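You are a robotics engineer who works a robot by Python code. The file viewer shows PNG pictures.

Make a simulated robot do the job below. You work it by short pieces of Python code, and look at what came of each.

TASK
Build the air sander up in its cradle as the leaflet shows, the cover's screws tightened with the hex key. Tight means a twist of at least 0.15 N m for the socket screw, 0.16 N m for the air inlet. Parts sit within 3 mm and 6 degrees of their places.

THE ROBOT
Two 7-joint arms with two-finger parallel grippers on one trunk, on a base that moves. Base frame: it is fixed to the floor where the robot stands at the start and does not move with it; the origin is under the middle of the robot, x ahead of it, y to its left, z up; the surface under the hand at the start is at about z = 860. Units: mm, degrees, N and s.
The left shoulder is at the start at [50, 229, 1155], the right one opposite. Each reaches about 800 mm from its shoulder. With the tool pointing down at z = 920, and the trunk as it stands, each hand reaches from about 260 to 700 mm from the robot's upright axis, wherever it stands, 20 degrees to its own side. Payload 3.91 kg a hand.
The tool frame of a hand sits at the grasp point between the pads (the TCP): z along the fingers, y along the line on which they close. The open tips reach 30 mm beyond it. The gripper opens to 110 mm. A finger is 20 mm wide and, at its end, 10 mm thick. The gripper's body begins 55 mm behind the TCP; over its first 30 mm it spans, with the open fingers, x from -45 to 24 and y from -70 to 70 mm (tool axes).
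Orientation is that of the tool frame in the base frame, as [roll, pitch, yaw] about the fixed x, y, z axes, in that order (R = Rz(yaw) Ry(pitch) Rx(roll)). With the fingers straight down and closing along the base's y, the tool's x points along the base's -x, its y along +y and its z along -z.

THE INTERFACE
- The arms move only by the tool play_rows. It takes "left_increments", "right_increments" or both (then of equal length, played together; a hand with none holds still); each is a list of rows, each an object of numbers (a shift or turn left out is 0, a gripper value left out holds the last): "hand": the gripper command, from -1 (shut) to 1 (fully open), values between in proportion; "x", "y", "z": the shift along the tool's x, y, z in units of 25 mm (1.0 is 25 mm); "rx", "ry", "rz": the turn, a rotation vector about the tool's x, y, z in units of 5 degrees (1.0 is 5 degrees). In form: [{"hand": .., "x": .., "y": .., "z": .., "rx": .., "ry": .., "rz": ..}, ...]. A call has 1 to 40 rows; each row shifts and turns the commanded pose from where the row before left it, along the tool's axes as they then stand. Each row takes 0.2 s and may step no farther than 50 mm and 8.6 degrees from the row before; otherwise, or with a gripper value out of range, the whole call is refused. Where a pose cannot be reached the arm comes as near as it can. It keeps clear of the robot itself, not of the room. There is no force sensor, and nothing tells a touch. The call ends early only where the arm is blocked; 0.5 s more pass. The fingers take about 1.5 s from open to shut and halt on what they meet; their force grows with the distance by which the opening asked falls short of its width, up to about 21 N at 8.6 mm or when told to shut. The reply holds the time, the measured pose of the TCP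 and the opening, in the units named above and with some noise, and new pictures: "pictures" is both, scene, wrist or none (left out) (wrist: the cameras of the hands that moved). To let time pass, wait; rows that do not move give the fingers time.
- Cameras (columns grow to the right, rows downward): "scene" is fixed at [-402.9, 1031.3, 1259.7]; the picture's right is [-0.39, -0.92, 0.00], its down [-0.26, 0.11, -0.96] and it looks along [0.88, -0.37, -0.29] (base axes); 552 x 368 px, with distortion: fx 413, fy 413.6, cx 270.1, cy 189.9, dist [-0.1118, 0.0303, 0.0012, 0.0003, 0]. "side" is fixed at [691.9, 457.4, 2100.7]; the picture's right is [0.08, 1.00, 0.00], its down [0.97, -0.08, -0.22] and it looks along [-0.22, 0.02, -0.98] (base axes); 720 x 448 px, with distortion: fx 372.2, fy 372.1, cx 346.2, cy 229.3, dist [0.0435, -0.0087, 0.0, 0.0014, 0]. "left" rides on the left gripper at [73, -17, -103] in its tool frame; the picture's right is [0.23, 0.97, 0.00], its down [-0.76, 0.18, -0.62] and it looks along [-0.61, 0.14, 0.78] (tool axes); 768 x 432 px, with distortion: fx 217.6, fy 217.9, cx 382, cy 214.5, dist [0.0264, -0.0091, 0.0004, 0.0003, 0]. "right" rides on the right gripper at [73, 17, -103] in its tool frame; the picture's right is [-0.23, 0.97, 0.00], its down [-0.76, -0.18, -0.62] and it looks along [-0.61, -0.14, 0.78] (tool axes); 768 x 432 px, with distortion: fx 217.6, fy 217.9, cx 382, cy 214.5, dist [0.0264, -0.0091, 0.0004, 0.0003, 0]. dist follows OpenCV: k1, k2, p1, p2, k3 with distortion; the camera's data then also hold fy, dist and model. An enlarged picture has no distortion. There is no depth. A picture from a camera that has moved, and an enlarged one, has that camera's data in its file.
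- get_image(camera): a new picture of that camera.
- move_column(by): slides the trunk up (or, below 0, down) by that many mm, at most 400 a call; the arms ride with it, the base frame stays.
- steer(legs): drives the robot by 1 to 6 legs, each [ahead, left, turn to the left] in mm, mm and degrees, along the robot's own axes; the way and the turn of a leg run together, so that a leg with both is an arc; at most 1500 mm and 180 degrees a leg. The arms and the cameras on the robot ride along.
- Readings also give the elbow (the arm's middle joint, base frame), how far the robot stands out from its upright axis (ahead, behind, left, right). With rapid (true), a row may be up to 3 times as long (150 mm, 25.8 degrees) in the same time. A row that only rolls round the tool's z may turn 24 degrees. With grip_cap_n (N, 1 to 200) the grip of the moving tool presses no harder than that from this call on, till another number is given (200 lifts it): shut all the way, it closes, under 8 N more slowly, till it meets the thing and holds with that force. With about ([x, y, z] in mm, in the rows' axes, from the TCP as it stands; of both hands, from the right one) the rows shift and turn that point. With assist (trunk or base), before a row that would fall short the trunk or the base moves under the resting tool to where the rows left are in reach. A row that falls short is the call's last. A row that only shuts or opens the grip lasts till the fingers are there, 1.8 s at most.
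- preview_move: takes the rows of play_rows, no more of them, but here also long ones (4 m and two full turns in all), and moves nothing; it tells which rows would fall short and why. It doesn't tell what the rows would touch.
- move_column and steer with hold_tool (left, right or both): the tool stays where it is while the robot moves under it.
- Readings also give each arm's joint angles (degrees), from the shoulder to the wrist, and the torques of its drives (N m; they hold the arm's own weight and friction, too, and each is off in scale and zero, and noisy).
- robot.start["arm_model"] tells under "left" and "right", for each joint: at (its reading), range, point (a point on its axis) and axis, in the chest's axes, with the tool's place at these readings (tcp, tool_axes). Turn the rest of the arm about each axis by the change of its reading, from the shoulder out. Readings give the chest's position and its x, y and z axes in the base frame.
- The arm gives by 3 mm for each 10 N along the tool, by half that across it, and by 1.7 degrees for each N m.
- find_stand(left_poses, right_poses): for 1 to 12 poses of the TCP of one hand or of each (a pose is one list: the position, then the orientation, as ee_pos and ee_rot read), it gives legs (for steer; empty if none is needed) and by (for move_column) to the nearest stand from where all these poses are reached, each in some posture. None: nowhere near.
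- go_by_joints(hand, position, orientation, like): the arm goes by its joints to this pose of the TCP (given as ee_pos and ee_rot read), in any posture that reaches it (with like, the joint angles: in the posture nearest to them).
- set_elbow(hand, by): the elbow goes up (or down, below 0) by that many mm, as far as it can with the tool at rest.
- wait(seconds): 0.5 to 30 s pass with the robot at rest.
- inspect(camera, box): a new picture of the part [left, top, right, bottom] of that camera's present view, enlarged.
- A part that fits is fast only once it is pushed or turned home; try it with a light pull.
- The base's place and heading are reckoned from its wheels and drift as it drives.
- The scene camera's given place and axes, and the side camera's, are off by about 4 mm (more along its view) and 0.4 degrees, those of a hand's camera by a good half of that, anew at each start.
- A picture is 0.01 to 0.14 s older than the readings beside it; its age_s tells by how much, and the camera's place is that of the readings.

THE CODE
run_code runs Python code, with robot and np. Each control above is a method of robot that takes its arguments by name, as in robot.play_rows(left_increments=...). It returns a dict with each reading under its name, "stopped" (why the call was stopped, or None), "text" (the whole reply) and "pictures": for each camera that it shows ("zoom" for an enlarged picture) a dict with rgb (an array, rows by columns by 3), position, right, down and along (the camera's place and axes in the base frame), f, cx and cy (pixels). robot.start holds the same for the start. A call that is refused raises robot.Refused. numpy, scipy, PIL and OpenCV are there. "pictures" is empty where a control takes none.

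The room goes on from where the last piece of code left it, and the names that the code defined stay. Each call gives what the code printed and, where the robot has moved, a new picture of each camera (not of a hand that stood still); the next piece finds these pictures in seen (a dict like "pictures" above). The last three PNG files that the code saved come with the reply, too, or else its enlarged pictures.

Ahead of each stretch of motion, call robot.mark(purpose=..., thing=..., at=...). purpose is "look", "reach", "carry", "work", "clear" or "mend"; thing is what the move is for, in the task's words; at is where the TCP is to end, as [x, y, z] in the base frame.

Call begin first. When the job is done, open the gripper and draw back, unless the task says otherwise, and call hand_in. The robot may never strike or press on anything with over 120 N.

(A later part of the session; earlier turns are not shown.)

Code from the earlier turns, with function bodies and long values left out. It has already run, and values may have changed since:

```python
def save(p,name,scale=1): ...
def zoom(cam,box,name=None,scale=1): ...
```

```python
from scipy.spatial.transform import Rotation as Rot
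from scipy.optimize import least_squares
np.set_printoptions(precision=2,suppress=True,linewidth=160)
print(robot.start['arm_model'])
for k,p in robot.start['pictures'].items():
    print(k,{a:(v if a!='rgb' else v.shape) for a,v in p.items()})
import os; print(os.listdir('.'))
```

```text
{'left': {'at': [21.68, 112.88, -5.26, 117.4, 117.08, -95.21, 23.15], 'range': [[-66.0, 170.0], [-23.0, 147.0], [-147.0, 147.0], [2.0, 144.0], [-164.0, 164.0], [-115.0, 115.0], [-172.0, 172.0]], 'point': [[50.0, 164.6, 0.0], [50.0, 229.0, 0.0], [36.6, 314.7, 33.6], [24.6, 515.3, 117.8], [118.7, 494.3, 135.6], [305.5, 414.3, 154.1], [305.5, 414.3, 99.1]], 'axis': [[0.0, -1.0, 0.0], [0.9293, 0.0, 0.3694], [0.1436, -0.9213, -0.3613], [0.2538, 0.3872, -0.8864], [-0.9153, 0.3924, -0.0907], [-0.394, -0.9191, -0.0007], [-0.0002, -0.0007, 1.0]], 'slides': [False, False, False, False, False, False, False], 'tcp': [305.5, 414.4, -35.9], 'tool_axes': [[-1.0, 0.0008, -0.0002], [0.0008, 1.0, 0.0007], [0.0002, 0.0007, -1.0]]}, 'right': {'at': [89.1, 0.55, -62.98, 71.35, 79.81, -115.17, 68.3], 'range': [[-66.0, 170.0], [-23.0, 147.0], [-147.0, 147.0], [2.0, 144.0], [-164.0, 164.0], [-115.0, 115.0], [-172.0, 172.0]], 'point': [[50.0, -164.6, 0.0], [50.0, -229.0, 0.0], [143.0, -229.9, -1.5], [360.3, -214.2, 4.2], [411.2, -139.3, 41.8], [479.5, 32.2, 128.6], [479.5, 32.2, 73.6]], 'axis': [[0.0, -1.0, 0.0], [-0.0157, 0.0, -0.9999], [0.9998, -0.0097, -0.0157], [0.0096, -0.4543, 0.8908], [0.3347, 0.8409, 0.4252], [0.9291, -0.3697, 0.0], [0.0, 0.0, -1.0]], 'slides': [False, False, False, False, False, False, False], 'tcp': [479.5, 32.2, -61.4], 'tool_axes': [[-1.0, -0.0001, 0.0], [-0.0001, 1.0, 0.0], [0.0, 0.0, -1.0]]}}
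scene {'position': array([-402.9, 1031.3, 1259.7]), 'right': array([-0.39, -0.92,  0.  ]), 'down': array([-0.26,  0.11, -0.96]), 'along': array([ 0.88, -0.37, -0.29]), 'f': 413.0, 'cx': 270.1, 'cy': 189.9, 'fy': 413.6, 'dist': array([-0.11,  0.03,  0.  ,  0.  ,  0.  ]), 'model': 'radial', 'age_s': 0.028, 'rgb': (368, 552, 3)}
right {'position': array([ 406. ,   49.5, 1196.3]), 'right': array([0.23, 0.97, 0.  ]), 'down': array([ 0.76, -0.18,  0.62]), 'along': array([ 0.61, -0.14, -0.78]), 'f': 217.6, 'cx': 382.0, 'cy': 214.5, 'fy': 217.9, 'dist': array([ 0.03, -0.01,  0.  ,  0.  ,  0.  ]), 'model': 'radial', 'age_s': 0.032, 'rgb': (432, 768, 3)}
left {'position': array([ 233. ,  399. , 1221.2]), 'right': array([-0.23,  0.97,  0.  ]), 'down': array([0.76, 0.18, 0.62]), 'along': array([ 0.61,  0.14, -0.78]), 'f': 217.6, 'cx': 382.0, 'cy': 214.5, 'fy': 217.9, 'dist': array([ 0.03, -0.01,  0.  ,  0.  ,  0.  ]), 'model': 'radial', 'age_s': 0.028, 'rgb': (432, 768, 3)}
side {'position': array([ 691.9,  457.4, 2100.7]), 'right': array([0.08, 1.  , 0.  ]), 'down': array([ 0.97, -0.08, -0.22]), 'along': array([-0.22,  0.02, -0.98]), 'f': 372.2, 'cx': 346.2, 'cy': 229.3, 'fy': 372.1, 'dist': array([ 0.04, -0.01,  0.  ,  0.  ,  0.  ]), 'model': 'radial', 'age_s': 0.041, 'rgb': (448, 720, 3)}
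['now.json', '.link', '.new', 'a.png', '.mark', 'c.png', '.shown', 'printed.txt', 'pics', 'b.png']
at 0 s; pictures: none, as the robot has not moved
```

```python
lib=r'''
import numpy as np, cv2, time
from PIL import Image, ImageDraw
from scipy.spatial.transform import Rotation as Rot
from scipy.optimize import least_squares
A=lambda *a: np.array(a[0] if len(a)==1 else a,dtype=float)
def camR(p):
    M=np.array([p['right'],p['down'],p['along']],float)
    U,S,Vt=np.linalg.svd(M); return U@Vt
def camK(p):
    return np.array([[p['f'],0,p['cx']],[0,p.get('fy',p['f']),p['cy']],[0,0,1.]])
def ray(p,u,v):
    if p.get('dist') is not None and np.any(p['dist']):
        xy=cv2.undistortPointsIter(np.array([[[u,v]]],float),camK(p),np.array(p['dist'],float),None,None,(3,100,1e-10))[0,0]
    else:
        xy=[(u-p['cx'])/p['f'],(v-p['cy'])/p.get('fy',p['f'])]
    d=camR(p).T@np.array([xy[0],xy[1],1.])
    return np.array(p['position'],float),d/np.linalg.norm(d)
def proj(p,X):
    X=np.asarray(X,float); sh=X.shape[:-1]
    c=(X.reshape(-1,3)-np.asarray(p['position']))@camR(p).T
    x=c[:,0]/c[:,2]; y=c[:,1]/c[:,2]
    if p.get('dist') is not None and np.any(p['dist']):
        k1,k2,p1,p2,k3=p['dist']; r2=x*x+y*y; k=1+k1*r2+k2*r2**2+k3*r2**3
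        x,y=x*k+2*p1*x*y+p2*(r2+2*x*x), y*k+p1*(r2+2*y*y)+2*p2*x*y
    return np.stack([x*p['f']+p['cx'],y*p.get('fy',p['f'])+p['cy']],-1).reshape(sh+(2,))
def onz(p,u,v,z):
    o,d=ray(p,u,v); return o+d*(z-o[2])/d[2]
def tri(*obs):
    M=np.zeros((3,3)); b=np.zeros(3); rs=[]
    for p,u,v in obs:
        o,d=ray(p,u,v); P=np.eye(3)-np.outer(d,d); M+=P; b+=P@o; rs.append((o,P))
    X=np.linalg.solve(M,b)
    return X,[round(float(np.linalg.norm(P@(X-o))),2) for o,P in rs]
def save(p,name,scale=1):
    a=p['rgb'] if isinstance(p,dict) else p
    im=Image.fromarray(np.asarray(a).astype(np.uint8))
    if scale!=1: im=im.resize((int(im.width*scale),int(im.height*scale)),Image.LANCZOS)
    im.save(name)
def scaled(p,s):
    q=dict(p); q['rgb']=cv2.resize(np.asarray(p['rgb']).astype(np.uint8),None,fx=s,fy=s,interpolation=cv2.INTER_CUBIC)
    q['f']=p['f']*s; q['cx']=(p['cx']+.5)*s-.5; q['cy']=(p['cy']+.5)*s-.5
    if 'fy' in p: q['fy']=p['fy']*s
    return q
'''
open('lib.py','w').write(lib); exec(lib)
def zoom(cam,box,name=None,scale=1):
    r=robot.inspect(camera=cam,box=[int(round(b)) for b in box])
    p=r['pictures']['zoom']
    if scale!=1: p=scaled(p,scale)
    if name: save(p,name)
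    return p
S1=zoom('side',[310,180,430,290],None,2)
C1=zoom('scene',[260,180,385,255],None,2)
S2=zoom('side',[395,135,525,235],None,2)
C2=zoom('scene',[195,190,305,280],None,2)
C3=zoom('scene',[135,240,245,320],None,2)
print('post A',tri((S1,767,364),(C1,462,182)))
print('post B',tri((S1,595,442),(C1,632,128)))
print('post C',tri((S1,761,568),(C1,366,102)))
print('air in',tri((S1,695,274),(C1,614,426)))
print('out',tri((S1,535,347),(C1,777,360)))
print('pocket',tri((S1,702,490),(C1,474,316)))
print('corner',tri((S1,728,214),(C1,610,467)))
print('corner',tri((S1,465,333),(C1,881,356)))
print('corner',tri((S1,902,565),(C1,185,315)))
print('rotor top',tri((S2,376,595),(C2,679,101)))
print('sil top',tri((S2,479,576),(C2,521,345)))
print('inlet top',tri((S2,602,519),(C2,362,390)))
print('screw1',tri((S2,700,488),(C3,715,159)))
print('screw2',tri((S2,805,439),(C3,536,225)))
print('screw3',tri((S2,909,393),(C3,342,297)))
print('bearing',tri((S1,1213,527),(C2,415,310)))
```

```text
post A (array([428.67, 572.44, 961.67]), [0.14, 0.14])
post B (array([453.69, 503.79, 962.28]), [0.19, 0.19])
post C (array([507.49, 561.97, 962.15]), [0.23, 0.23])
air in (array([376.07, 552.86, 906.13]), [0.04, 0.04])
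out (array([401.06, 485.52, 906.74]), [0.12, 0.12])
pocket (array([465.3 , 546.88, 907.15]), [0.12, 0.12])
corner (array([351.86, 568.59, 905.83]), [0.21, 0.21])
corner (array([392.56, 457.39, 906.78]), [0.69, 0.69])
corner (array([501.81, 622.77, 905.94]), [0.54, 0.54])
rotor top (array([370.85, 719.  , 982.32]), [0.19, 0.19])
sil top (array([351.82, 769.8 , 929.63]), [0.03, 0.03])
inlet top (array([334.74, 816.79, 931.88]), [0.01, 0.01])
screw1 (array([317.32, 863.52, 904.16]), [0.03, 0.03])
screw2 (array([301.5 , 905.51, 904.21]), [0.16, 0.16])
screw3 (array([286.55, 947.51, 903.67]), [0.23, 0.23])
bearing (array([493.68, 753.64, 884.02]), [0.06, 0.06])
at 0 s; pictures: 023_zoom.png, 024_zoom.png, 025_zoom.png
```

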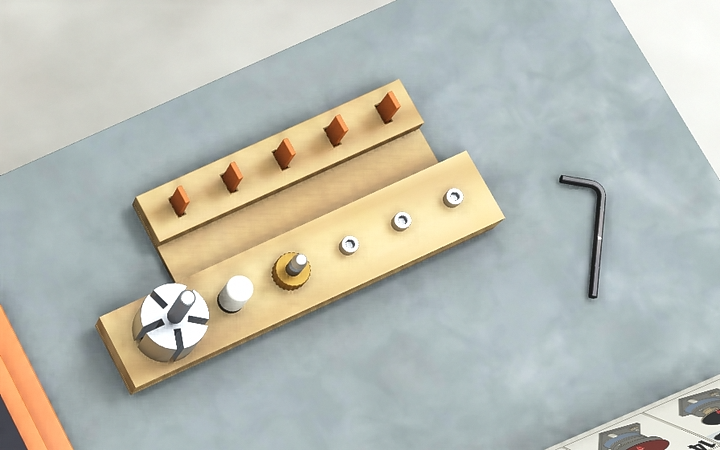

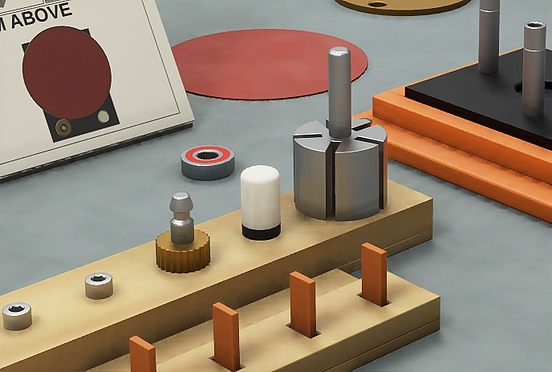

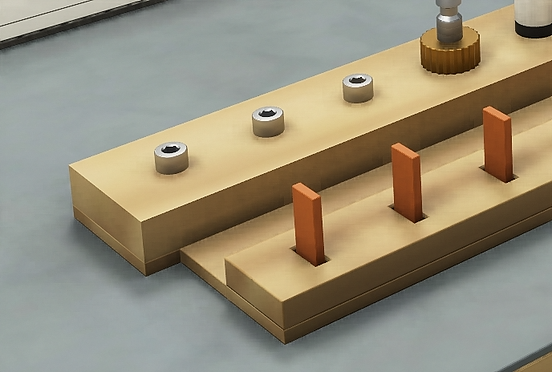

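```python
S3=zoom('side',[170,215,350,355],None,2)
S4=zoom('side',[260,265,470,405],None,2)
C4=zoom('scene',[215,150,355,225],None,2)
C5=zoom('scene',[325,155,475,230],None,2)
print('gasket2 c',tri((S4,708,476),(C4,516,372)))
print('cw hole',tri((S4,967,664),(C4,179,326)))
print('pad c',tri((S4,297,668),(C4,863,203)))
print('gasket1 c',tri((S3,907,186),(C5,525,461)))
print('cover c',tri((S3,1029,468),(C5,191,349)))
print('cyl h1',tri((S3,404,339),(C5,894,269)))
print('cyl h2',tri((S3,263,402),(C5,967,240)))
print('cyl h3',tri((S3,384,502),(C5,779,225)))
print('cradle corner top',tri((S1,776,143),(C1,597,607)))
def dia(p,a,b,z): 
    P,Q=onz(p,*a,z),onz(p,*b,z); return np.linalg.norm(P-Q),(P+Q)/2
print('disc',dia(S4,(853,217),(1151,217),874))
print('pad',dia(S4,(138,668),(457,668),905))
print('gasket',dia(S4,(596,476),(823,476),877))
print('gasket hole',dia(S4,(674,476),(743,476),877))
print('gasket small hole',dia(S4,(711,571),(741,571),877))
print('cover',dia(S3,(919,468),(1142,468),900))
print('cyl',dia(S3,(239,420),(466,420),925))
print('cyl bore',dia(S3,(294,427),(417,427),925))
print('bearing',dia(S1,(1173,527),(1252,527),884))
print('pocket',dia(S1,(660,490),(745,490),907))
print('post',dia(S1,(744,568),(779,568),962))
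print('rotor',dia(S2,(281,632),(419,632),940))
print('shaft',dia(S2,(361,595),(391,595),982))
print('sil',dia(S2,(452,576),(506,576),929))
print('inlet',dia(S2,(545,540),(622,540),908))
print('screw',dia(S2,(682,488),(718,488),904))
print('key', onz(S2,1121,357,876),onz(S2,1205,372,876),onz(S2,1186,596,876))
L1=zoom('left',[360,130,510,270],'a.png',1.5)
L2=zoom('left',[500,90,760,240],'b.png',1.5)
R1=zoom('right',[330,0,690,220],'c.png',1.5)
```

```text
gasket2 c (array([772.76, 502.61, 882.18]), [0.28, 0.28])
cw hole (array([868.16, 616.98, 889.74]), [0.15, 0.15])
pad c (array([838.42, 303.14, 921.34]), [1.36, 1.36])
gasket1 c (array([453.42, 289.33, 894.  ]), [1.19, 1.19])
cover c (array([602.1 , 343.82, 904.91]), [0.76, 0.76])
cyl h1 (array([515.09,  45.27, 930.27]), [1.87, 1.87])
cyl h2 (array([539.99, -23.09, 930.48]), [1.97, 1.97])
cyl h3 (array([593.14,  35.39, 930.85]), [1.94, 1.94])
cradle corner top (array([316.67, 592.93, 885.07]), [0.89, 0.89])
disc (np.float64(148.8406784569592), array([661.98, 661.21, 874.  ]))
pad (np.float64(149.28335726125204), array([841.15, 302.44, 905.  ]))
gasket (np.float64(110.54168481996187), array([773.28, 503.78, 877.  ]))
gasket hole (np.float64(33.60077604112066), array([773.24, 503.29, 877.  ]))
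gasket small hole (np.float64(14.48878040815955), array([817.89, 507.55, 877.  ]))
cover (np.float64(110.35187599410837), array([602.21, 344.75, 900.  ]))
cyl (np.float64(110.47127842886567), array([553.08,  19.77, 925.  ]))
cyl bore (np.float64(59.82083459617757), array([556.6 ,  21.22, 925.  ]))
bearing (np.float64(32.034536538504966), array([493.68, 753.5 , 884.  ]))
pocket (np.float64(33.90760343638273), array([465.34, 547.19, 907.  ]))
post (np.float64(13.242876693755273), array([507.59, 562.38, 962.  ]))
rotor (np.float64(49.56641236048573), array([371.74, 718.  , 940.  ]))
shaft (np.float64(10.411576089944411), array([370.83, 719.25, 982.  ]))
sil (np.float64(19.654163586092373), array([351.63, 769.94, 929.  ]))
inlet (np.float64(28.597910311086643), array([334.97, 816.1 , 908.  ]))
screw (np.float64(13.463168887874058), array([317.27, 863.6 , 904.  ]))
key [ 269.6  1043.06  876.  ] [ 278.4  1074.26  876.  ] [ 366.83 1050.64  876.  ]
at 0 s; pictures: a.png, b.png, c.png
```

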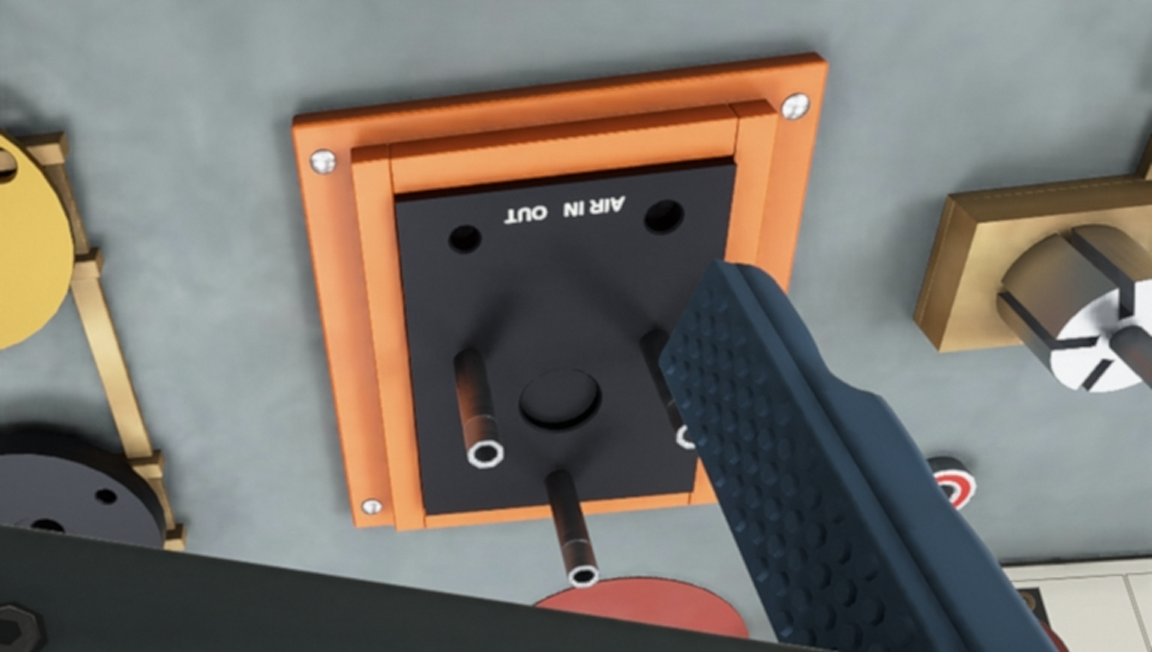

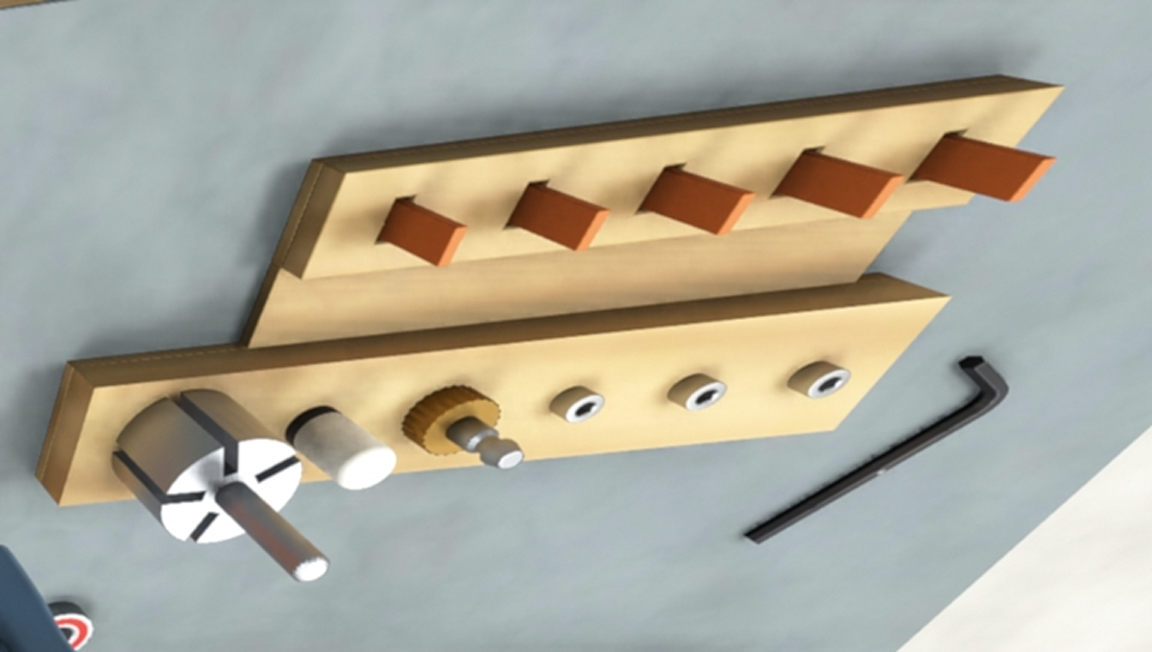

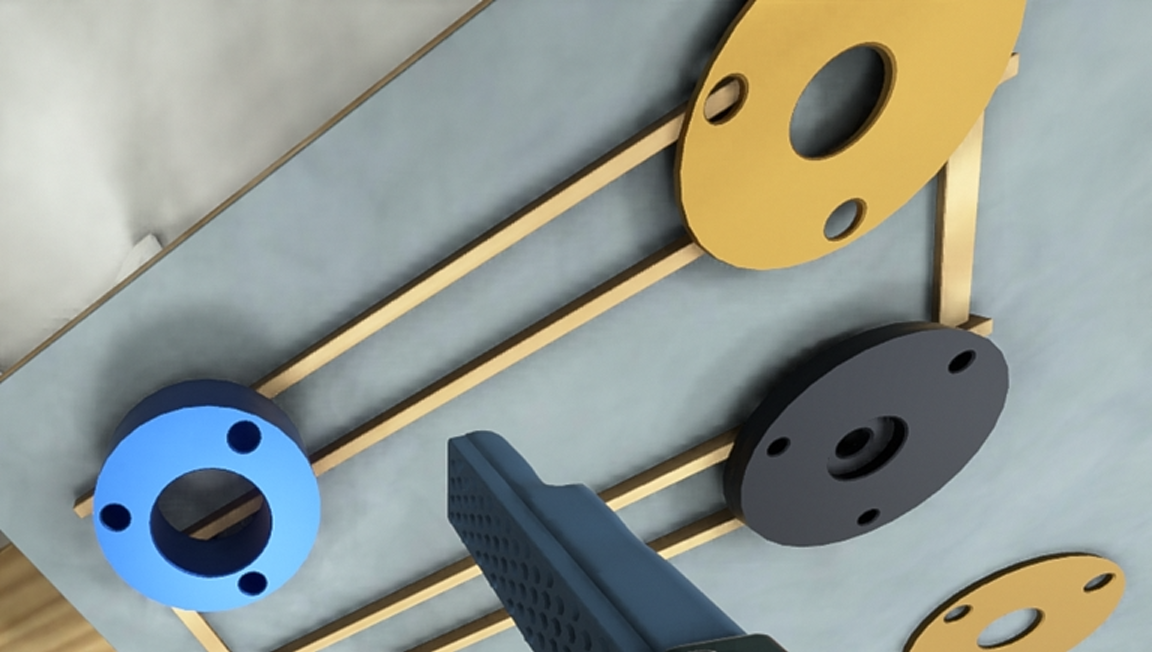

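```python
p=zoom('side',[20,0,400,270],'a.png',1.6)
p=zoom('scene',[330,200,552,368],'b.png',1.6)
sd=robot.start['pictures']['side']
th=np.radians(20)
def uv(P): return np.array([P[0]*np.cos(th)+P[1]*np.sin(th),-P[0]*np.sin(th)+P[1]*np.cos(th),P[2]])
for n,px in dict(nr=(166.5,267),nl=(506,118),fl=(610,286),fmid=(290,447),rmid=(226,447)).items():
    P=onz(sd,*px,870); print(n,P,uv(P))
for n,P in dict(cradle=(465,547,907),cyl=(553,20,925),g1=(453,289,894),cover=(602,344,905),g2=(773,503,880),pad=(838,303,921),cw=(868,617,890),disc=(662,661,874),b1=(494,754,884),rotor=(371,719,982),s3=(286,947,904),key=(320,1065,876)).items(): print(n,uv(P))
print('b2',uv(onz(S4,1223,452,890)))
```

```text
nr [ 492.52 -118.7   870.  ] [ 422.22 -280.    870.  ]
nl [  56.52 1086.12  870.  ] [ 424.59 1001.29  870.  ]
fl [ 673.42 1307.95  870.  ] [1080.16  998.75  870.  ]
fmid [1059.81  258.77  870.  ] [1084.4  -119.31  870.  ]
rmid [1042.49   70.84  870.  ] [1003.85 -289.99  870.  ]
cradle [624.04 354.97 907.  ]
cyl [ 526.49 -170.34  925.  ]
g1 [524.52 116.64 894.  ]
cover [683.35 117.36 905.  ]
g2 [898.42 208.28 880.  ]
pad [891.09  -1.89 921.  ]
cw [1026.68  282.92  890.  ]
disc [848.15 394.72 874.  ]
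b1 [722.09 539.57 884.  ]
rotor [594.54 548.75 982.  ]
s3 [592.65 792.07 904.  ]
key [664.95 891.33 876.  ]
b2 [992.1 438.5 890. ]
at 0 s; pictures: a.png, b.png
```

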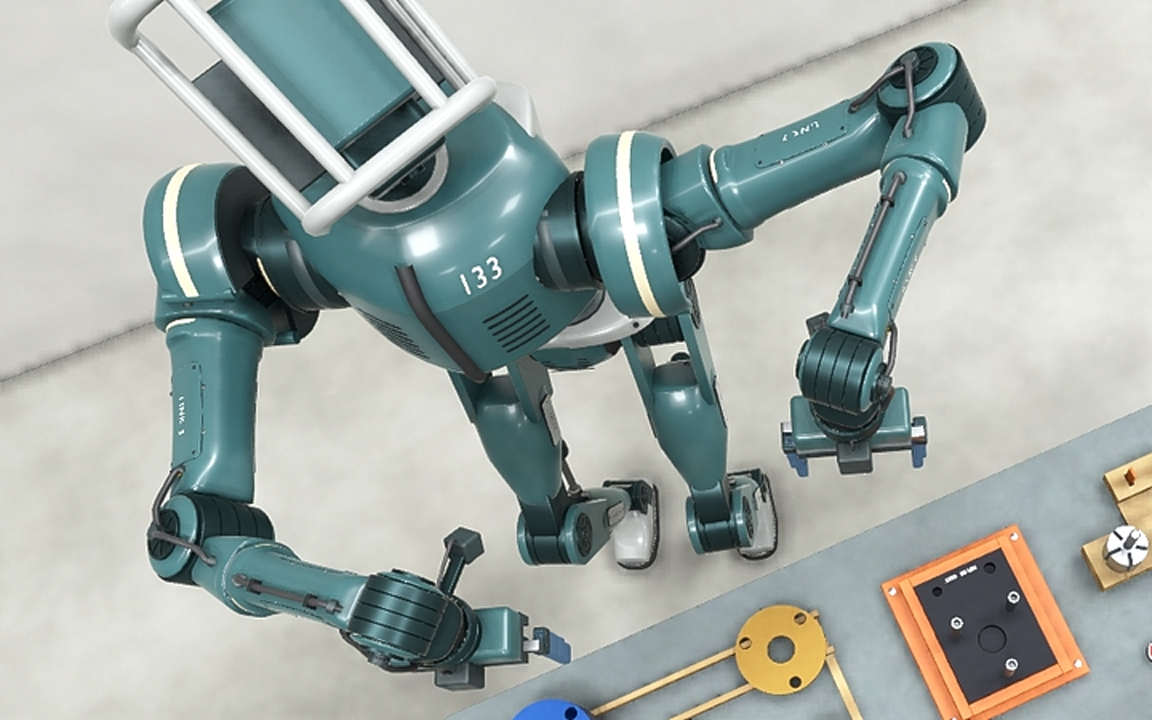

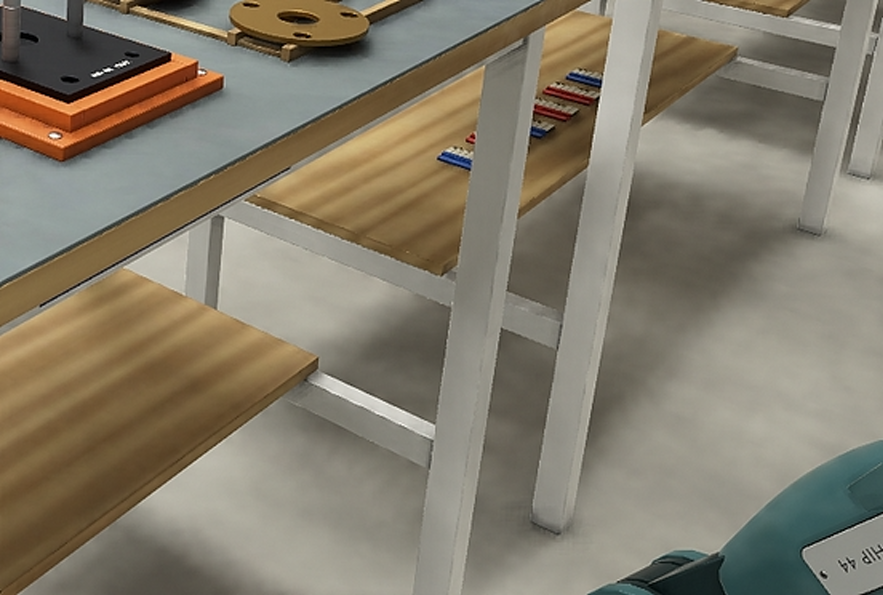

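```python
Pk=zoom('side',[20,0,400,270],None,1.6)
Pb=zoom('scene',[330,200,552,368],None,1.6)
def onv(p,px,v):
    o,d=ray(p,*px); o,d=uv(o),uv(d); return o+d*(v-o[1])/d[1]
for v in (-250,-200): print('shelf corner',onv(Pb,(317,357),v),'leg',onv(Pb,(455,400),v),'rear leg',onv(Pb,(205,290),v))
print('knee',tri((Pk,725,522),(Pb,660,590)))
for z in (400,500,600): print(z,'knee front',onz(Pk,725,553,z),onz(Pk,553,566,z))
for z in (950,1000,1050,1100): print(z,'chest front',onz(Pk,478,381,z))
for z in (750,800,850,900): print(z,'waist front',onz(Pk,560,368,z))
print('toe',onz(Pk,760,560,30),onz(Pk,637,568,30))
p=zoom('scene',[222,185,284,226],'a.png',2)
p=zoom('scene',[295,150,357,191],'b.png',2)
p=zoom('side',[480,165,540,205],'c.png',1.5)
```

```text
shelf corner [ 662.23 -250.    348.15] leg [ 497.52 -250.    371.56] rear leg [ 820.69 -250.    370.5 ]
shelf corner [ 636.87 -200.    381.74] leg [ 478.23 -200.    404.28] rear leg [ 789.49 -200.    403.27]
knee (array([156.17, 154.67, 512.97]), [2.04, 2.04])
400 knee front [176.61 132.56 400.  ] [ 174.78 -168.34  400.  ]
500 knee front [206.91 151.66 500.  ] [ 205.19 -131.55  500.  ]
600 knee front [237.21 170.76 600.  ] [235.59 -94.75 600.  ]
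950 chest front [ 96.64 -57.94 950.  ]
1000 chest front [ 122.5   -35.55 1000.  ]
1050 chest front [ 148.37  -13.16 1050.  ]
1100 chest front [ 174.23    9.23 1100.  ]
750 waist front [-17.27 -28.91 750.  ]
800 waist front [  8.98 -10.91 800.  ]
850 waist front [ 35.23   7.09 850.  ]
900 waist front [ 61.49  25.09 900.  ]
toe [ 86.34 135.71  30.  ] [  81.84 -126.19   30.  ]
at 0 s; pictures: a.png, b.png, c.png
```

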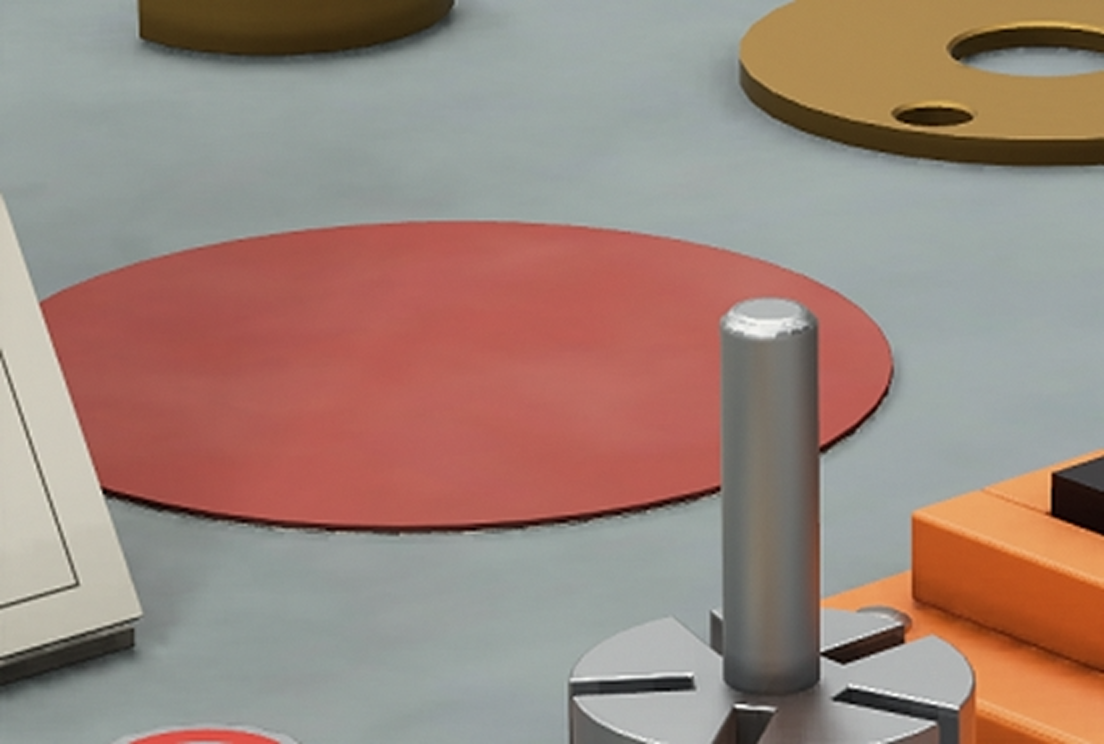

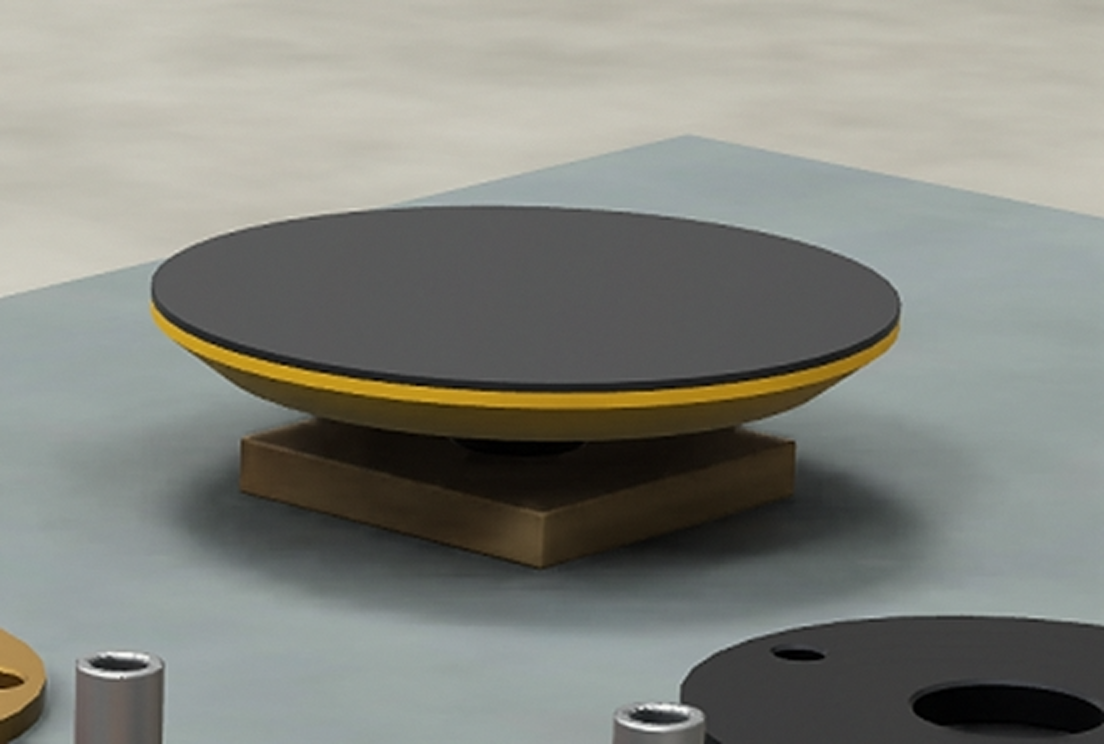

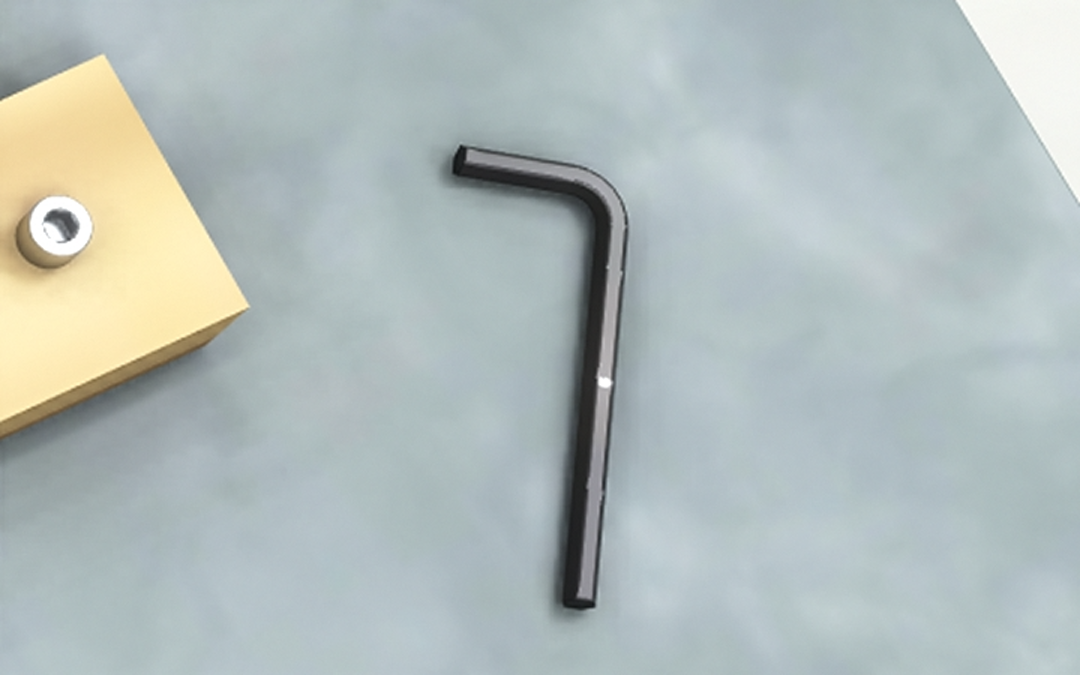

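```python
r=robot.get_image(camera='left'); print(r.keys()); print(r['text'])
ps=[]
for i in range(12):
    r=robot.get_image(camera='left'); p=r['pictures']['left']; ps.append(np.r_[p['position'],p['along']*1000,p['right']*1000])
print(np.array(ps))
r=robot.preview_move(left_increments=[{'x':0.1}]); print(r)
save(np.zeros((8,8,3)),'a.png')
```

```text
dict_keys(['stopped', 'text', 'taken', 'pictures'])
taken
[[ 233.   399.  1221.2  607.1  142.7 -781.7 -226.2  974.     2.1]
 [ 233.   399.  1221.2  607.1  142.7 -781.7 -226.2  974.     2.1]
 [ 233.   399.  1221.2  607.1  142.7 -781.7 -226.2  974.     2.1]
 [ 233.   399.  1221.2  607.1  142.7 -781.7 -226.2  974.     2.1]
 [ 233.   399.  1221.2  607.1  142.7 -781.7 -226.2  974.     2.1]
 [ 233.   399.  1221.2  607.1  142.7 -781.7 -226.2  974.     2.1]
 [ 233.   399.  1221.2  607.1  142.7 -781.7 -226.2  974.     2.1]
 [ 233.   399.  1221.2  607.1  142.7 -781.7 -226.2  974.     2.1]
 [ 233.   399.  1221.2  607.1  142.7 -781.7 -226.2  974.     2.1]
 [ 233.   399.  1221.2  607.1  142.7 -781.7 -226.2  974.     2.1]
 [ 233.   399.  1221.2  607.1  142.7 -781.7 -226.2  974.     2.1]
 [ 233.   399.  1221.2  607.1  142.7 -781.7 -226.2  974.     2.1]]
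{'stopped': None, 'text': 'every row is in reach', 'every row is in reach': '', 'pictures': {}}
at 0 s; pictures: scene, side, a.png
```

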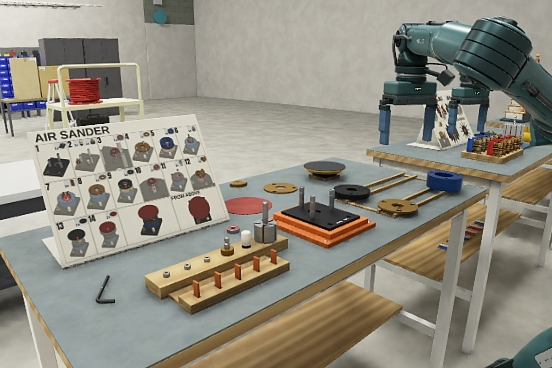

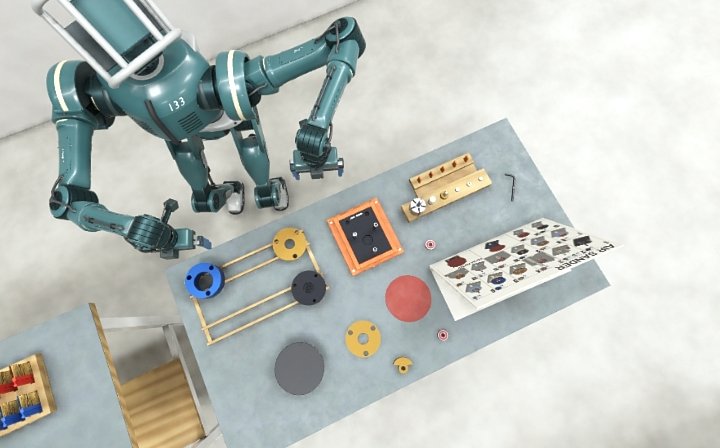

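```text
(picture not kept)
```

```python
lib2=r'''
TH=np.radians(20.)
def Rz(a): return Rot.from_euler('z',a,degrees=True).as_matrix()
RW=Rz(-20)   # base0 -> W
CAL={c:np.zeros(6) for c in ('scene','side','left','right')}   # camera-frame correction: t(mm), r(deg)
STAND={0:np.zeros(3)}; CUR=[0]
PIV=np.array([624.,355.,0.])
def b2w(s=None,par=None):
    d=STAND[CUR[0] if s is None else s] if par is None else par
    Rs=Rz(d[2]); return Rs@RW, PIV-Rs@PIV+np.array([d[0],d[1],0.])
def rawpose(p): return camR(p).T, np.array(p['position'],float)
def calpose(cam,Rr,tr,s,cal=None,st=None):
    c=CAL[cam] if cal is None else cal
    R=Rr@Rot.from_rotvec(np.radians(c[3:])).as_matrix(); t=tr+Rr@c[:3]
    if cam in('left','right'):
        Rb,tb=b2w(s,st); return Rb@R,Rb@t+tb
    return RW@R,RW@t
def calp(p,cam=None):
    q=dict(p)
    if 'raw' not in q: q['raw']=rawpose(p); q['cam']=cam; q['stand']=CUR[0]
    R,t=calpose(q['cam'],*q['raw'],q['stand'])
    q['position']=t; q['right'],q['down'],q['along']=R.T
    return q
OBS=[]; LM={}; LMZ={}
def obs(p,sig=1.0,**f):
    for k,(u,v) in f.items():
        o,d=ray(p,u,v); c=camR(p)@d
        OBS.append(dict(cam=p['cam'],raw=p['raw'],stand=p['stand'],lm=k,xy=c[:2]/c[2],s=sig/p['f']))
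PRI=dict(scene=[4,4,7,.4,.4,.4],side=[4,4,7,.4,.4,.4],left=[2,2,3,.22,.22,.22],right=[2,2,3,.22,.22,.22])
EXTRA=[]
def BA(verbose=True,posesig=0.25):
    names=sorted({o['lm'] for o in OBS if sum(1 for q in OBS if q['lm']==o['lm'])>1})
    O=[o for o in OBS if o['lm'] in names]
    cams=list(CAL); sts=[s for s in STAND if s!=0]
    for n in names:
        if n not in LM:
            M=np.zeros((3,3)); b=np.zeros(3)
            for o in O:
                if o['lm']==n:
                    R,t=calpose(o['cam'],*o['raw'],o['stand']); d=R@np.r_[o['xy'],1]; d/=np.linalg.norm(d)
                    P=np.eye(3)-np.outer(d,d); M+=P; b+=P@t
            LM[n]=np.linalg.solve(M+1e-9*np.eye(3),b)
    keys=sorted({(o['cam'],o['stand'],tuple(np.round(o['raw'][1],2))) for o in O if o['cam'] in('left','right')})
    groups={}
    for o in O: groups.setdefault((o['cam'],o['stand'],tuple(np.round(o['raw'][1],2))),[]).append(o)
    x0=np.concatenate([CAL[c] for c in cams]+[STAND[s] for s in sts]+[LM[n] for n in names]+[np.zeros(6*len(keys))])
    ni={n:i for i,n in enumerate(names)}
    G=[(k,g[0]['raw'],np.array([ni[o['lm']] for o in g]),np.array([o['xy'] for o in g]),np.array([o['s'] for o in g]),g) for k,g in groups.items()]
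    def unpack(x):
        cal={c:x[6*i:6*i+6] for i,c in enumerate(cams)}; k=24
        st={0:np.zeros(3)}
        for s in sts: st[s]=x[k:k+3]; k+=3
        X=x[k:k+3*len(names)].reshape(-1,3); k+=3*len(names)
        return cal,st,X,x[k:].reshape(-1,6)
    def f(x,detail=False):
        cal,st,X,E=unpack(x); r=[]; det=[]
        for k,raw,idx,xy,s,g in G:
            c=cal[k[0]]+(E[keys.index(k)] if k in keys else 0)
            R,t=calpose(k[0],*raw,k[1],c,st.get(k[1],np.zeros(3)))
            q=(X[idx]-t)@R; e=(q[:,:2]/q[:,2:]-xy)
            r.append((e/s[:,None]).ravel())
            if detail: det+=[(k[0],o['lm'],ee/ss,ee*qq[2]) for o,ee,ss,qq in zip(g,e,s,q)]
        if detail: return det
        for c in cams: r.append(cal[c]/PRI[c])
        for s in sts: r.append(st[s]/[30,30,3])
        r.append((E/np.array([posesig]*3+[0.04]*3)).ravel())
        L={n:X[i] for n,i in ni.items()}
        for ex in EXTRA: r.append(np.atleast_1d(ex(L,cal)))
        return np.concatenate(r)
    res=least_squares(f,x0,loss='soft_l1',f_scale=2.0,x_scale='jac')
    cal,st,X,E=unpack(res.x)
    for c in cams: CAL[c]=cal[c].copy()
    for s in sts: STAND[s]=st[s].copy()
    for n,i in ni.items(): LM[n]=X[i].copy()
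    if verbose:
        sd=np.sqrt(np.diag(np.linalg.inv(res.jac.T@res.jac)))
        for i,c in enumerate(cams): print(c,CAL[c],'+-',sd[6*i:6*i+6])
        print('stands',STAND,'rms',np.sqrt(np.mean(res.fun**2)))
        for d in f(res.x,True):
            if np.linalg.norm(d[2])>2.5: print('  big',d)
        if verbose>1:
            for k,e in zip(keys,E): print(k,e)
            for n in names: print(n,LM[n],sd[24+3*len(sts)+3*ni[n]:][:3])
'''
open('lib2.py','w').write(lib2); exec(lib2)
for n,c in dict(S1='side',S2='side',S3='side',S4='side',C1='scene',C2='scene',C3='scene',C4='scene',C5='scene',L1='left',L2='left',R1='right').items():
    globals()[n]=calp(globals()[n],c)
def zoom(cam,box,name=None,scale=1):
    r=robot.inspect(camera=cam,box=[int(round(b)) for b in box])
    p=calp(r['pictures']['zoom'],cam)
    if scale!=1: p=scaled(p,scale)
    if name: save(p,name)
    return p
obs(S1,1.2,pA=(767,364),pB=(595,442),pC=(761,568),hin=(695,274),hout=(535,347),pocket=(702,490),sNR=(399,347),sNL=(769,180),sFL=(961,565),sFR=(584,741),cNL=(728,214),cNR=(465,333),cFL=(902,565),b1=(1213,527))
obs(C1,1.2,pA=(462,182),pB=(632,128),pC=(366,102),hin=(614,426),hout=(777,360),pocket=(474,316),sNL=(575,573),sNR=(962,406),cNL=(610,467),cNR=(881,356),cFL=(185,315))
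obs(L1,1.2,pB=(485,453),pC=(583,575),hin=(663,215),hout=(465,238),pocket=(560,399),sNR=(322,161),sNL=(795,105),sFR=(372,507),cNR=(396,203),cNL=(736,166))
obs(S2,1.2,rot=(376,595),inl=(602,519),s1=(700,488),s2=(805,439),s3=(909,393),rkA=(933,302),rkB=(1010,435),rkC=(799,158))
obs(C2,1.2,rot=(679,101),inl=(362,390),b1=(415,310))
obs(C3,1.2,s1=(715,159),s2=(536,225),s3=(342,297),rkA=(283,443),rkB=(138,330),rkC=(567,602))
obs(L2,1.2,rot=(312,569),inl=(509,460),s1=(585,407),s2=(706,394),s3=(828,381),rkA=(950,296),rkB=(836,429),rkC=(1065,86))
obs(S3,1.2,cy1=(404,339),cy2=(263,402),cy3=(384,502),g1=(907,186),g1b=(821,171),g1a=(953,111),g1c=(941,264),cv=(1029,468),cvb=(940,452),cva=(1075,390),cvc=(1065,551))
obs(C5,1.2,cy1=(894,269),cy2=(967,240),cy3=(779,225),g1=(525,461),g1b=(633,457),g1a=(532,501),g1c=(422,436),cv=(191,349),cvb=(291,347),cva=(187,383),cvc=(106,328))
obs(R1,1.2,cy1=(244,437),cy2=(115,516),cy3=(252,582),g1=(843,100),g1b=(725,98),g1c=(844,218),cv=(867,447),cvb=(778,446),cva=(961,361),cvc=(868,516),g2=(1010,626),g2b=(958,613),g2a=(1099,581))
obs(S4,1.2,g2=(708,476),g2b=(625,436),g2a=(771,408),g2c=(726,570),cw=(967,664))
obs(C4,1.2,g2=(516,372),g2b=(624,374),g2a=(467,400),g2c=(463,344),cw=(179,326))
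BA(2)
```

```text
scene [-1.17  1.82  0.6  -0.58 -0.26  0.23] +- [2.71 2.86 4.37 0.15 0.13 0.15]
side [ 2.97  0.16  3.72 -0.26  0.04 -0.15] +- [2.73 3.06 4.14 0.15 0.14 0.13]
left [-1.06 -1.18 -1.76  0.04  0.02  0.11] +- [1.49 1.6  2.   0.17 0.15 0.12]
right [ 0.54  1.32 -0.22 -0.01 -0.05  0.13] +- [1.67 1.71 2.19 0.18 0.16 0.14]
stands {0: array([0., 0., 0.])} rms 0.4250691046801169
('left', 0, (np.float64(233.0), np.float64(399.0), np.float64(1221.2))) [-0.02 -0.02 -0.01  0.    0.    0.  ]
('right', 0, (np.float64(406.0), np.float64(49.5), np.float64(1196.3))) [ 0.01  0.02 -0.   -0.   -0.    0.  ]
b1 [726.66 543.62 871.21] [2.44 2.49 2.62]
cFL [689.36 417.04 892.2 ] [2.29 2.13 2.51]
cNL [529.29 417.02 892.9 ] [1.99 1.98 2.38]
cNR [529.52 297.82 892.53] [1.97 1.78 2.4 ]
cv [688.98 118.43 887.63] [2.33 1.82 2.62]
cva [663.55 155.03 886.89] [2.25 1.8  2.58]
cvb [663.68  81.53 886.86] [2.29 1.81 2.61]
cvc [734.21 118.61 887.5 ] [2.45 1.85 2.66]
cw [1035.39  286.23  872.76] [3.42 2.33 3.14]
cy1 [ 504.54 -135.09  911.93] [2.1  2.09 2.67]
cy2 [ 504.65 -208.84  911.23] [2.18 2.33 2.77]
cy3 [ 575.12 -171.69  911.63] [2.27 2.22 2.73]
g1 [529.32 118.06 877.79] [2.   1.74 2.53]
g1a [503.76 155.3  877.53] [2.   1.78 2.52]
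g1b [504.03  80.85 877.04] [1.98 1.75 2.54]
g1c [574.73 118.16 876.85] [2.08 1.76 2.56]
g2 [905.32 210.77 864.99] [2.99 2.07 2.93]
g2a [889.74 252.77 865.33] [2.92 2.09 2.91]
g2b [871.37 181.32 865.57] [2.87 2.02 2.88]
g2c [949.1  199.83 865.57] [3.13 2.15 3.03]
hin [546.69 393.74 892.61] [2.01 1.95 2.39]
hout [547.18 321.78 892.62] [2.   1.82 2.41]
inl [598.11 656.96 921.07] [2.19 2.66 2.41]
pA [602.79 394.48 948.59] [2.05 1.95 2.28]
pB [603.11 320.9  948.47] [2.04 1.8  2.28]
pC [673.73 357.73 948.46] [2.19 1.92 2.33]
pocket [628.78 357.89 892.93] [2.15 1.94 2.45]
rkA [567.68 826.56 885.68] [2.35 3.25 2.59]
rkB [626.68 827.13 886.08] [2.43 3.29 2.63]
rkC [492.69 811.25 879.86] [2.28 3.16 2.55]
rot [598.12 552.55 971.1 ] [2.07 2.3  2.24]
s1 [597.61 707.17 893.48] [2.26 2.85 2.51]
s2 [597.25 751.98 893.71] [2.3  3.   2.54]
s3 [597.43 796.75 893.54] [2.35 3.16 2.57]
sFR [698.82 273.27 874.72] [2.34 1.91 2.68]
sNL [518.63 442.41 873.86] [2.   2.05 2.43]
sNR [518.93 272.15 873.48] [1.98 1.77 2.47]
at 0 s; pictures: none, as the robot has not moved
```

```python
lib3=r'''
def Rtool(psi,a=0,b=0):
    c,s=np.cos(np.radians(psi)),np.sin(np.radians(psi))
    R=np.array([[c,s,0],[s,-c,0],[0,0,-1.]])
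    return R@Rot.from_euler('y',a,degrees=True).as_matrix()@Rot.from_euler('x',b,degrees=True).as_matrix()
def angs(R,near=180):
    M=R@np.diag([1,-1,-1.])   # = Rz(psi) Ry(-a) Rx(b)
    psi,a,b=Rot.from_matrix(M).as_euler('ZYX',degrees=True)
    psi+=360*np.round((near-psi)/360)
    return np.array([psi,-a,b])
def toB(P):
    Rb,tb=b2w(); return Rb.T@(np.asarray(P,float)[:3]-tb)
def meas(r,h,near=None):
    Rb,tb=b2w()
    R=Rb@Rot.from_euler('xyz',r[h+'_ee_rot'],degrees=True).as_matrix(); p=Rb@np.array(r[h+'_ee_pos'])+tb
    return np.r_[p,angs(R,near if near is not None else (cmd(h)[3] if h in CMDB else 180))]
CMDB={}; PSI={'left':160,'right':160}; WID={'left':110.,'right':110.}; LAST=[None]; LOG=[]
def cmd(h):
    Rb,tb=b2w(); R,p=CMDB[h]
    return np.r_[Rb@p+tb,angs(Rb@R,PSI[h])]
def setcmd(h,q):
    Rb,tb=b2w(); CMDB[h]=(Rb.T@Rtool(*q[3:6]),Rb.T@(np.asarray(q[:3])-tb)); PSI[h]=q[3]
def sync(r,hs=('left','right')):
    for h in hs: setcmd(h,meas(r,h,PSI[h]))
def wp(p=None,psi=None,a=None,b=None,w=None,v=40,va=8,d=None,z=None,n=None,dpsi=None):
    return dict(p=p,psi=psi,a=a,b=b,w=w,v=v,va=va,d=d,z=z,n=n,dpsi=dpsi)
def timeline(h,wps):
    q=np.r_[cmd(h),WID[h]]; Q=[q]; T=[0.]
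    for w in wps:
        q=q.copy()
        if w['p'] is not None: q[:len(w['p'])]=w['p']
        if w['z'] is not None: q[2]=w['z']
        if w['d'] is not None: q[:3]+=w['d']
        for i,k in ((3,'psi'),(4,'a'),(5,'b'),(6,'w')):
            if w[k] is not None: q[i]=w[k]
        if w['dpsi'] is not None: q[3]+=w['dpsi']
        dq=q-Q[-1]
        t=max(np.linalg.norm(dq[:3])/w['v'],np.linalg.norm(dq[3:6])/w['va'],abs(dq[6])/14,w['n'] or 0,1e-3)
        Q.append(q); T.append(T[-1]+t)
    return np.array(T),np.array(Q)
def sample(T,Q,N,sm):
    ts=np.arange(1,N+1)*(T[-1]+sm)/N
    off=np.linspace(-sm,0,21) if sm>0 else np.zeros(1)
    return np.array([[np.interp(t+off,T,Q[:,i]).mean() for i in range(7)] for t in ts])
def mkrows(h,S):
    q=cmd(h); R=Rtool(*q[3:6]); p=q[:3]; rows=[]; w0=WID[h]
    for s in S:
        R2=Rtool(*s[3:6]); t=R.T@(s[:3]-p)/25; rv=np.degrees(Rot.from_matrix(R.T@R2).as_rotvec())/5
        row={k:float(x) for k,x in zip(('x','y','z','rx','ry','rz'),np.r_[t,rv]) if abs(x)>1e-7}
        if abs(s[6]-w0)>1e-6 or not row: row['hand']=float(np.clip(s[6]/55-1,-1,1)); w0=s[6]
        rows.append(row); R,p=R2,s[:3]
    return rows
def report(r,hs=('left','right')):
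    if r.get('stopped'): print('STOPPED:',r['stopped'],'|',r['text'][:400])
    for h in hs:
        m=meas(r,h); print('t=%.1f'%r['time'],h,'cmd',cmd(h),'err',m-cmd(h),'w',r[h+'_width'],'\n    j',np.array(r[h+'_joint angles']),'tq',np.array(r[h+'_joint torques']))
def plan(left=None,right=None,sm=1.5):
    TL={h:timeline(h,w) for h,w in (('left',left),('right',right)) if w}
    N=max(int(np.ceil(T[-1]+sm-1e-6)) for T,Q in TL.values())
    S={h:sample(T,Q,N,sm) for h,(T,Q) in TL.items()}
    return S,{h:mkrows(h,S[h]) for h in S},N
def preview(left=None,right=None,sm=1.5):
    S,rows,N=plan(left,right,sm)
    if N>40: print('N',N,'(first 40 previewed)')
    r=robot.preview_move(**{h+'_increments':rows[h][:40] for h in rows}); print(N,'rows:',r['text']); return r
def move(left=None,right=None,sm=1.5,quiet=False,check=True,**kw):
    S,rows,N=plan(left,right,sm)
    for i in range(0,N,40):
        args={h+'_increments':rows[h][i:i+40] for h in rows}
        if check:
            pv=robot.preview_move(**args)
            if 'every row is in reach' not in pv['text']: raise RuntimeError('preview: '+pv['text'])
        r=robot.play_rows(**args,**kw); LAST[0]=r
        for h in rows:
            s=S[h][min(i+40,N)-1]; setcmd(h,s); WID[h]=s[6]
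        LOG.append((r['time'],{h:(cmd(h),meas(r,h),r[h+'_width'],r[h+'_joint angles'],r[h+'_joint torques']) for h in('left','right')}))
        if r.get('stopped'):
            report(r,list(rows)); raise RuntimeError('stopped')
    if not quiet: report(r,list(rows))
    return r
def grip(h,w,quiet=False,**kw):
    hs=[h] if isinstance(h,str) else h
    r=robot.play_rows(**{x+'_increments':[{'hand':float(np.clip(w/55-1,-1,1))}] for x in hs},**kw); LAST[0]=r
    for x in hs: WID[x]=w
    if not quiet: report(r,hs)
    return r
def mark(purpose,thing,at): robot.mark(purpose=purpose,thing=thing,at=[round(float(x),1) for x in toB(at)])
def full(cam): return calp(robot.get_image(camera=cam)['pictures'][cam],cam)
def look(cam,P,rad,name=None,scale=1,minbox=None):
    p=full(cam); P=np.asarray(P,float)[:3]; c=proj(p,P)
    dep=(P-p['position'])@p['along']; H,W=p['rgb'].shape[:2]
    hh=max(rad*p['f']/dep,H/12); hw=hh*W/H
    x0=np.clip(c[0]-hw,0,max(W-2*hw,0)); y0=np.clip(c[1]-hh,0,max(H-2*hh,0))
    return zoom(cam,[x0,y0,min(x0+2*hw,W),min(y0+2*hh,H)],name,scale)
def circ(c,r,n=72,a0=0,a1=360):
    t=np.radians(np.linspace(a0,a1,n)); return np.asarray(c,float)[:3]+r*np.stack([np.cos(t),np.sin(t),0*t],-1)
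def draw(p,name,curves=(),pts=(),col=(0,255,0),gamma=1):
    im=np.ascontiguousarray((255*(np.asarray(p['rgb'])/255.)**gamma).astype(np.uint8))
    for C in curves:
        for x in proj(p,np.asarray(C,float)):
            if np.all(np.abs(x)<5000): cv2.circle(im,(int(round(x[0]*16)),int(round(x[1]*16))),14,col,-1,cv2.LINE_AA,4)
    for P in pts:
        x=proj(p,np.asarray(P,float)[:3])
        if np.all(np.abs(x)<5000): cv2.drawMarker(im,(int(round(x[0])),int(round(x[1]))),(255,0,255),cv2.MARKER_CROSS,9,1)
    if name: save(im,name)
    return im
'''
open('lib3.py','w').write(lib3); exec(lib3)
sync(robot.start); print(cmd('left'),cmd('right'))
P0=Rz(20)@A(190,345,0); leg=Rz(-10)@P0/(2*np.sin(np.radians(10))/np.radians(20))
print(P0,leg)
robot.mark(purpose='reach',thing='silencer',at=[round(float(x),1) for x in toB([496,759,1120])])
r=robot.steer(legs=[[float(leg[0]),float(leg[1]),20.0]]); print(r['text'])
STAND[1]=np.zeros(3); CUR[0]=1; PSI.update(left=180,right=180); sync(r); print(cmd('left'),cmd('right'))
```

```text
[ 429.11  284.28 1119.6   160.     -0.      0.  ] [ 462.05 -133.37 1093.9   160.     -0.      0.  ]
[ 60.54 389.18   0.  ] [127.85 374.65   0.  ]
time: 3.8
left_ee_pos: [209.0, 883.4, 1119.4]
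left_ee_rot: [179.9, 0.0, -160.5]
left_width: 110.0
left_joint angles: [21.7, 112.9, -5.3, 117.4, 117.1, -95.2, 23.1]
left_joint torques: [3.26, 10.4, 5.88, -1.54, -0.04, -0.03, 0.08]
left_elbow: [-88.9, 883.5, 1271.7]
right_ee_pos: [501.3, 581.7, 1092.6]
right_ee_rot: [180.0, 0.0, -160.5]
right_width: 109.8
right_joint angles: [89.1, 0.5, -63.0, 71.3, 79.8, -115.2, 68.3]
right_joint torques: [20.7, 1.17, 7.3, 1.68, 0.07, 0.19, 0.24]
right_elbow: [469.0, 312.0, 1160.2]
trunk travel left (down, up): [-375.0, 128.0]
robot x, y, heading: [59.9, 392.2, 19.1]
stands out: [524.0, 295.0, 586.0, 295.0]
chest position: [59.3, 391.2, 1155.3]
chest axes: [[0.9425, 0.3343, 0.0004], [-0.3343, 0.9425, 0.0], [-0.0004, -0.0001, 1.0]]
[ 498.54  758.64 1119.4   179.5    -0.     -0.1 ] [ 670.02  375.16 1092.6   179.5    -0.     -0.  ]
at 4 s; pictures: scene, right, left, side
```

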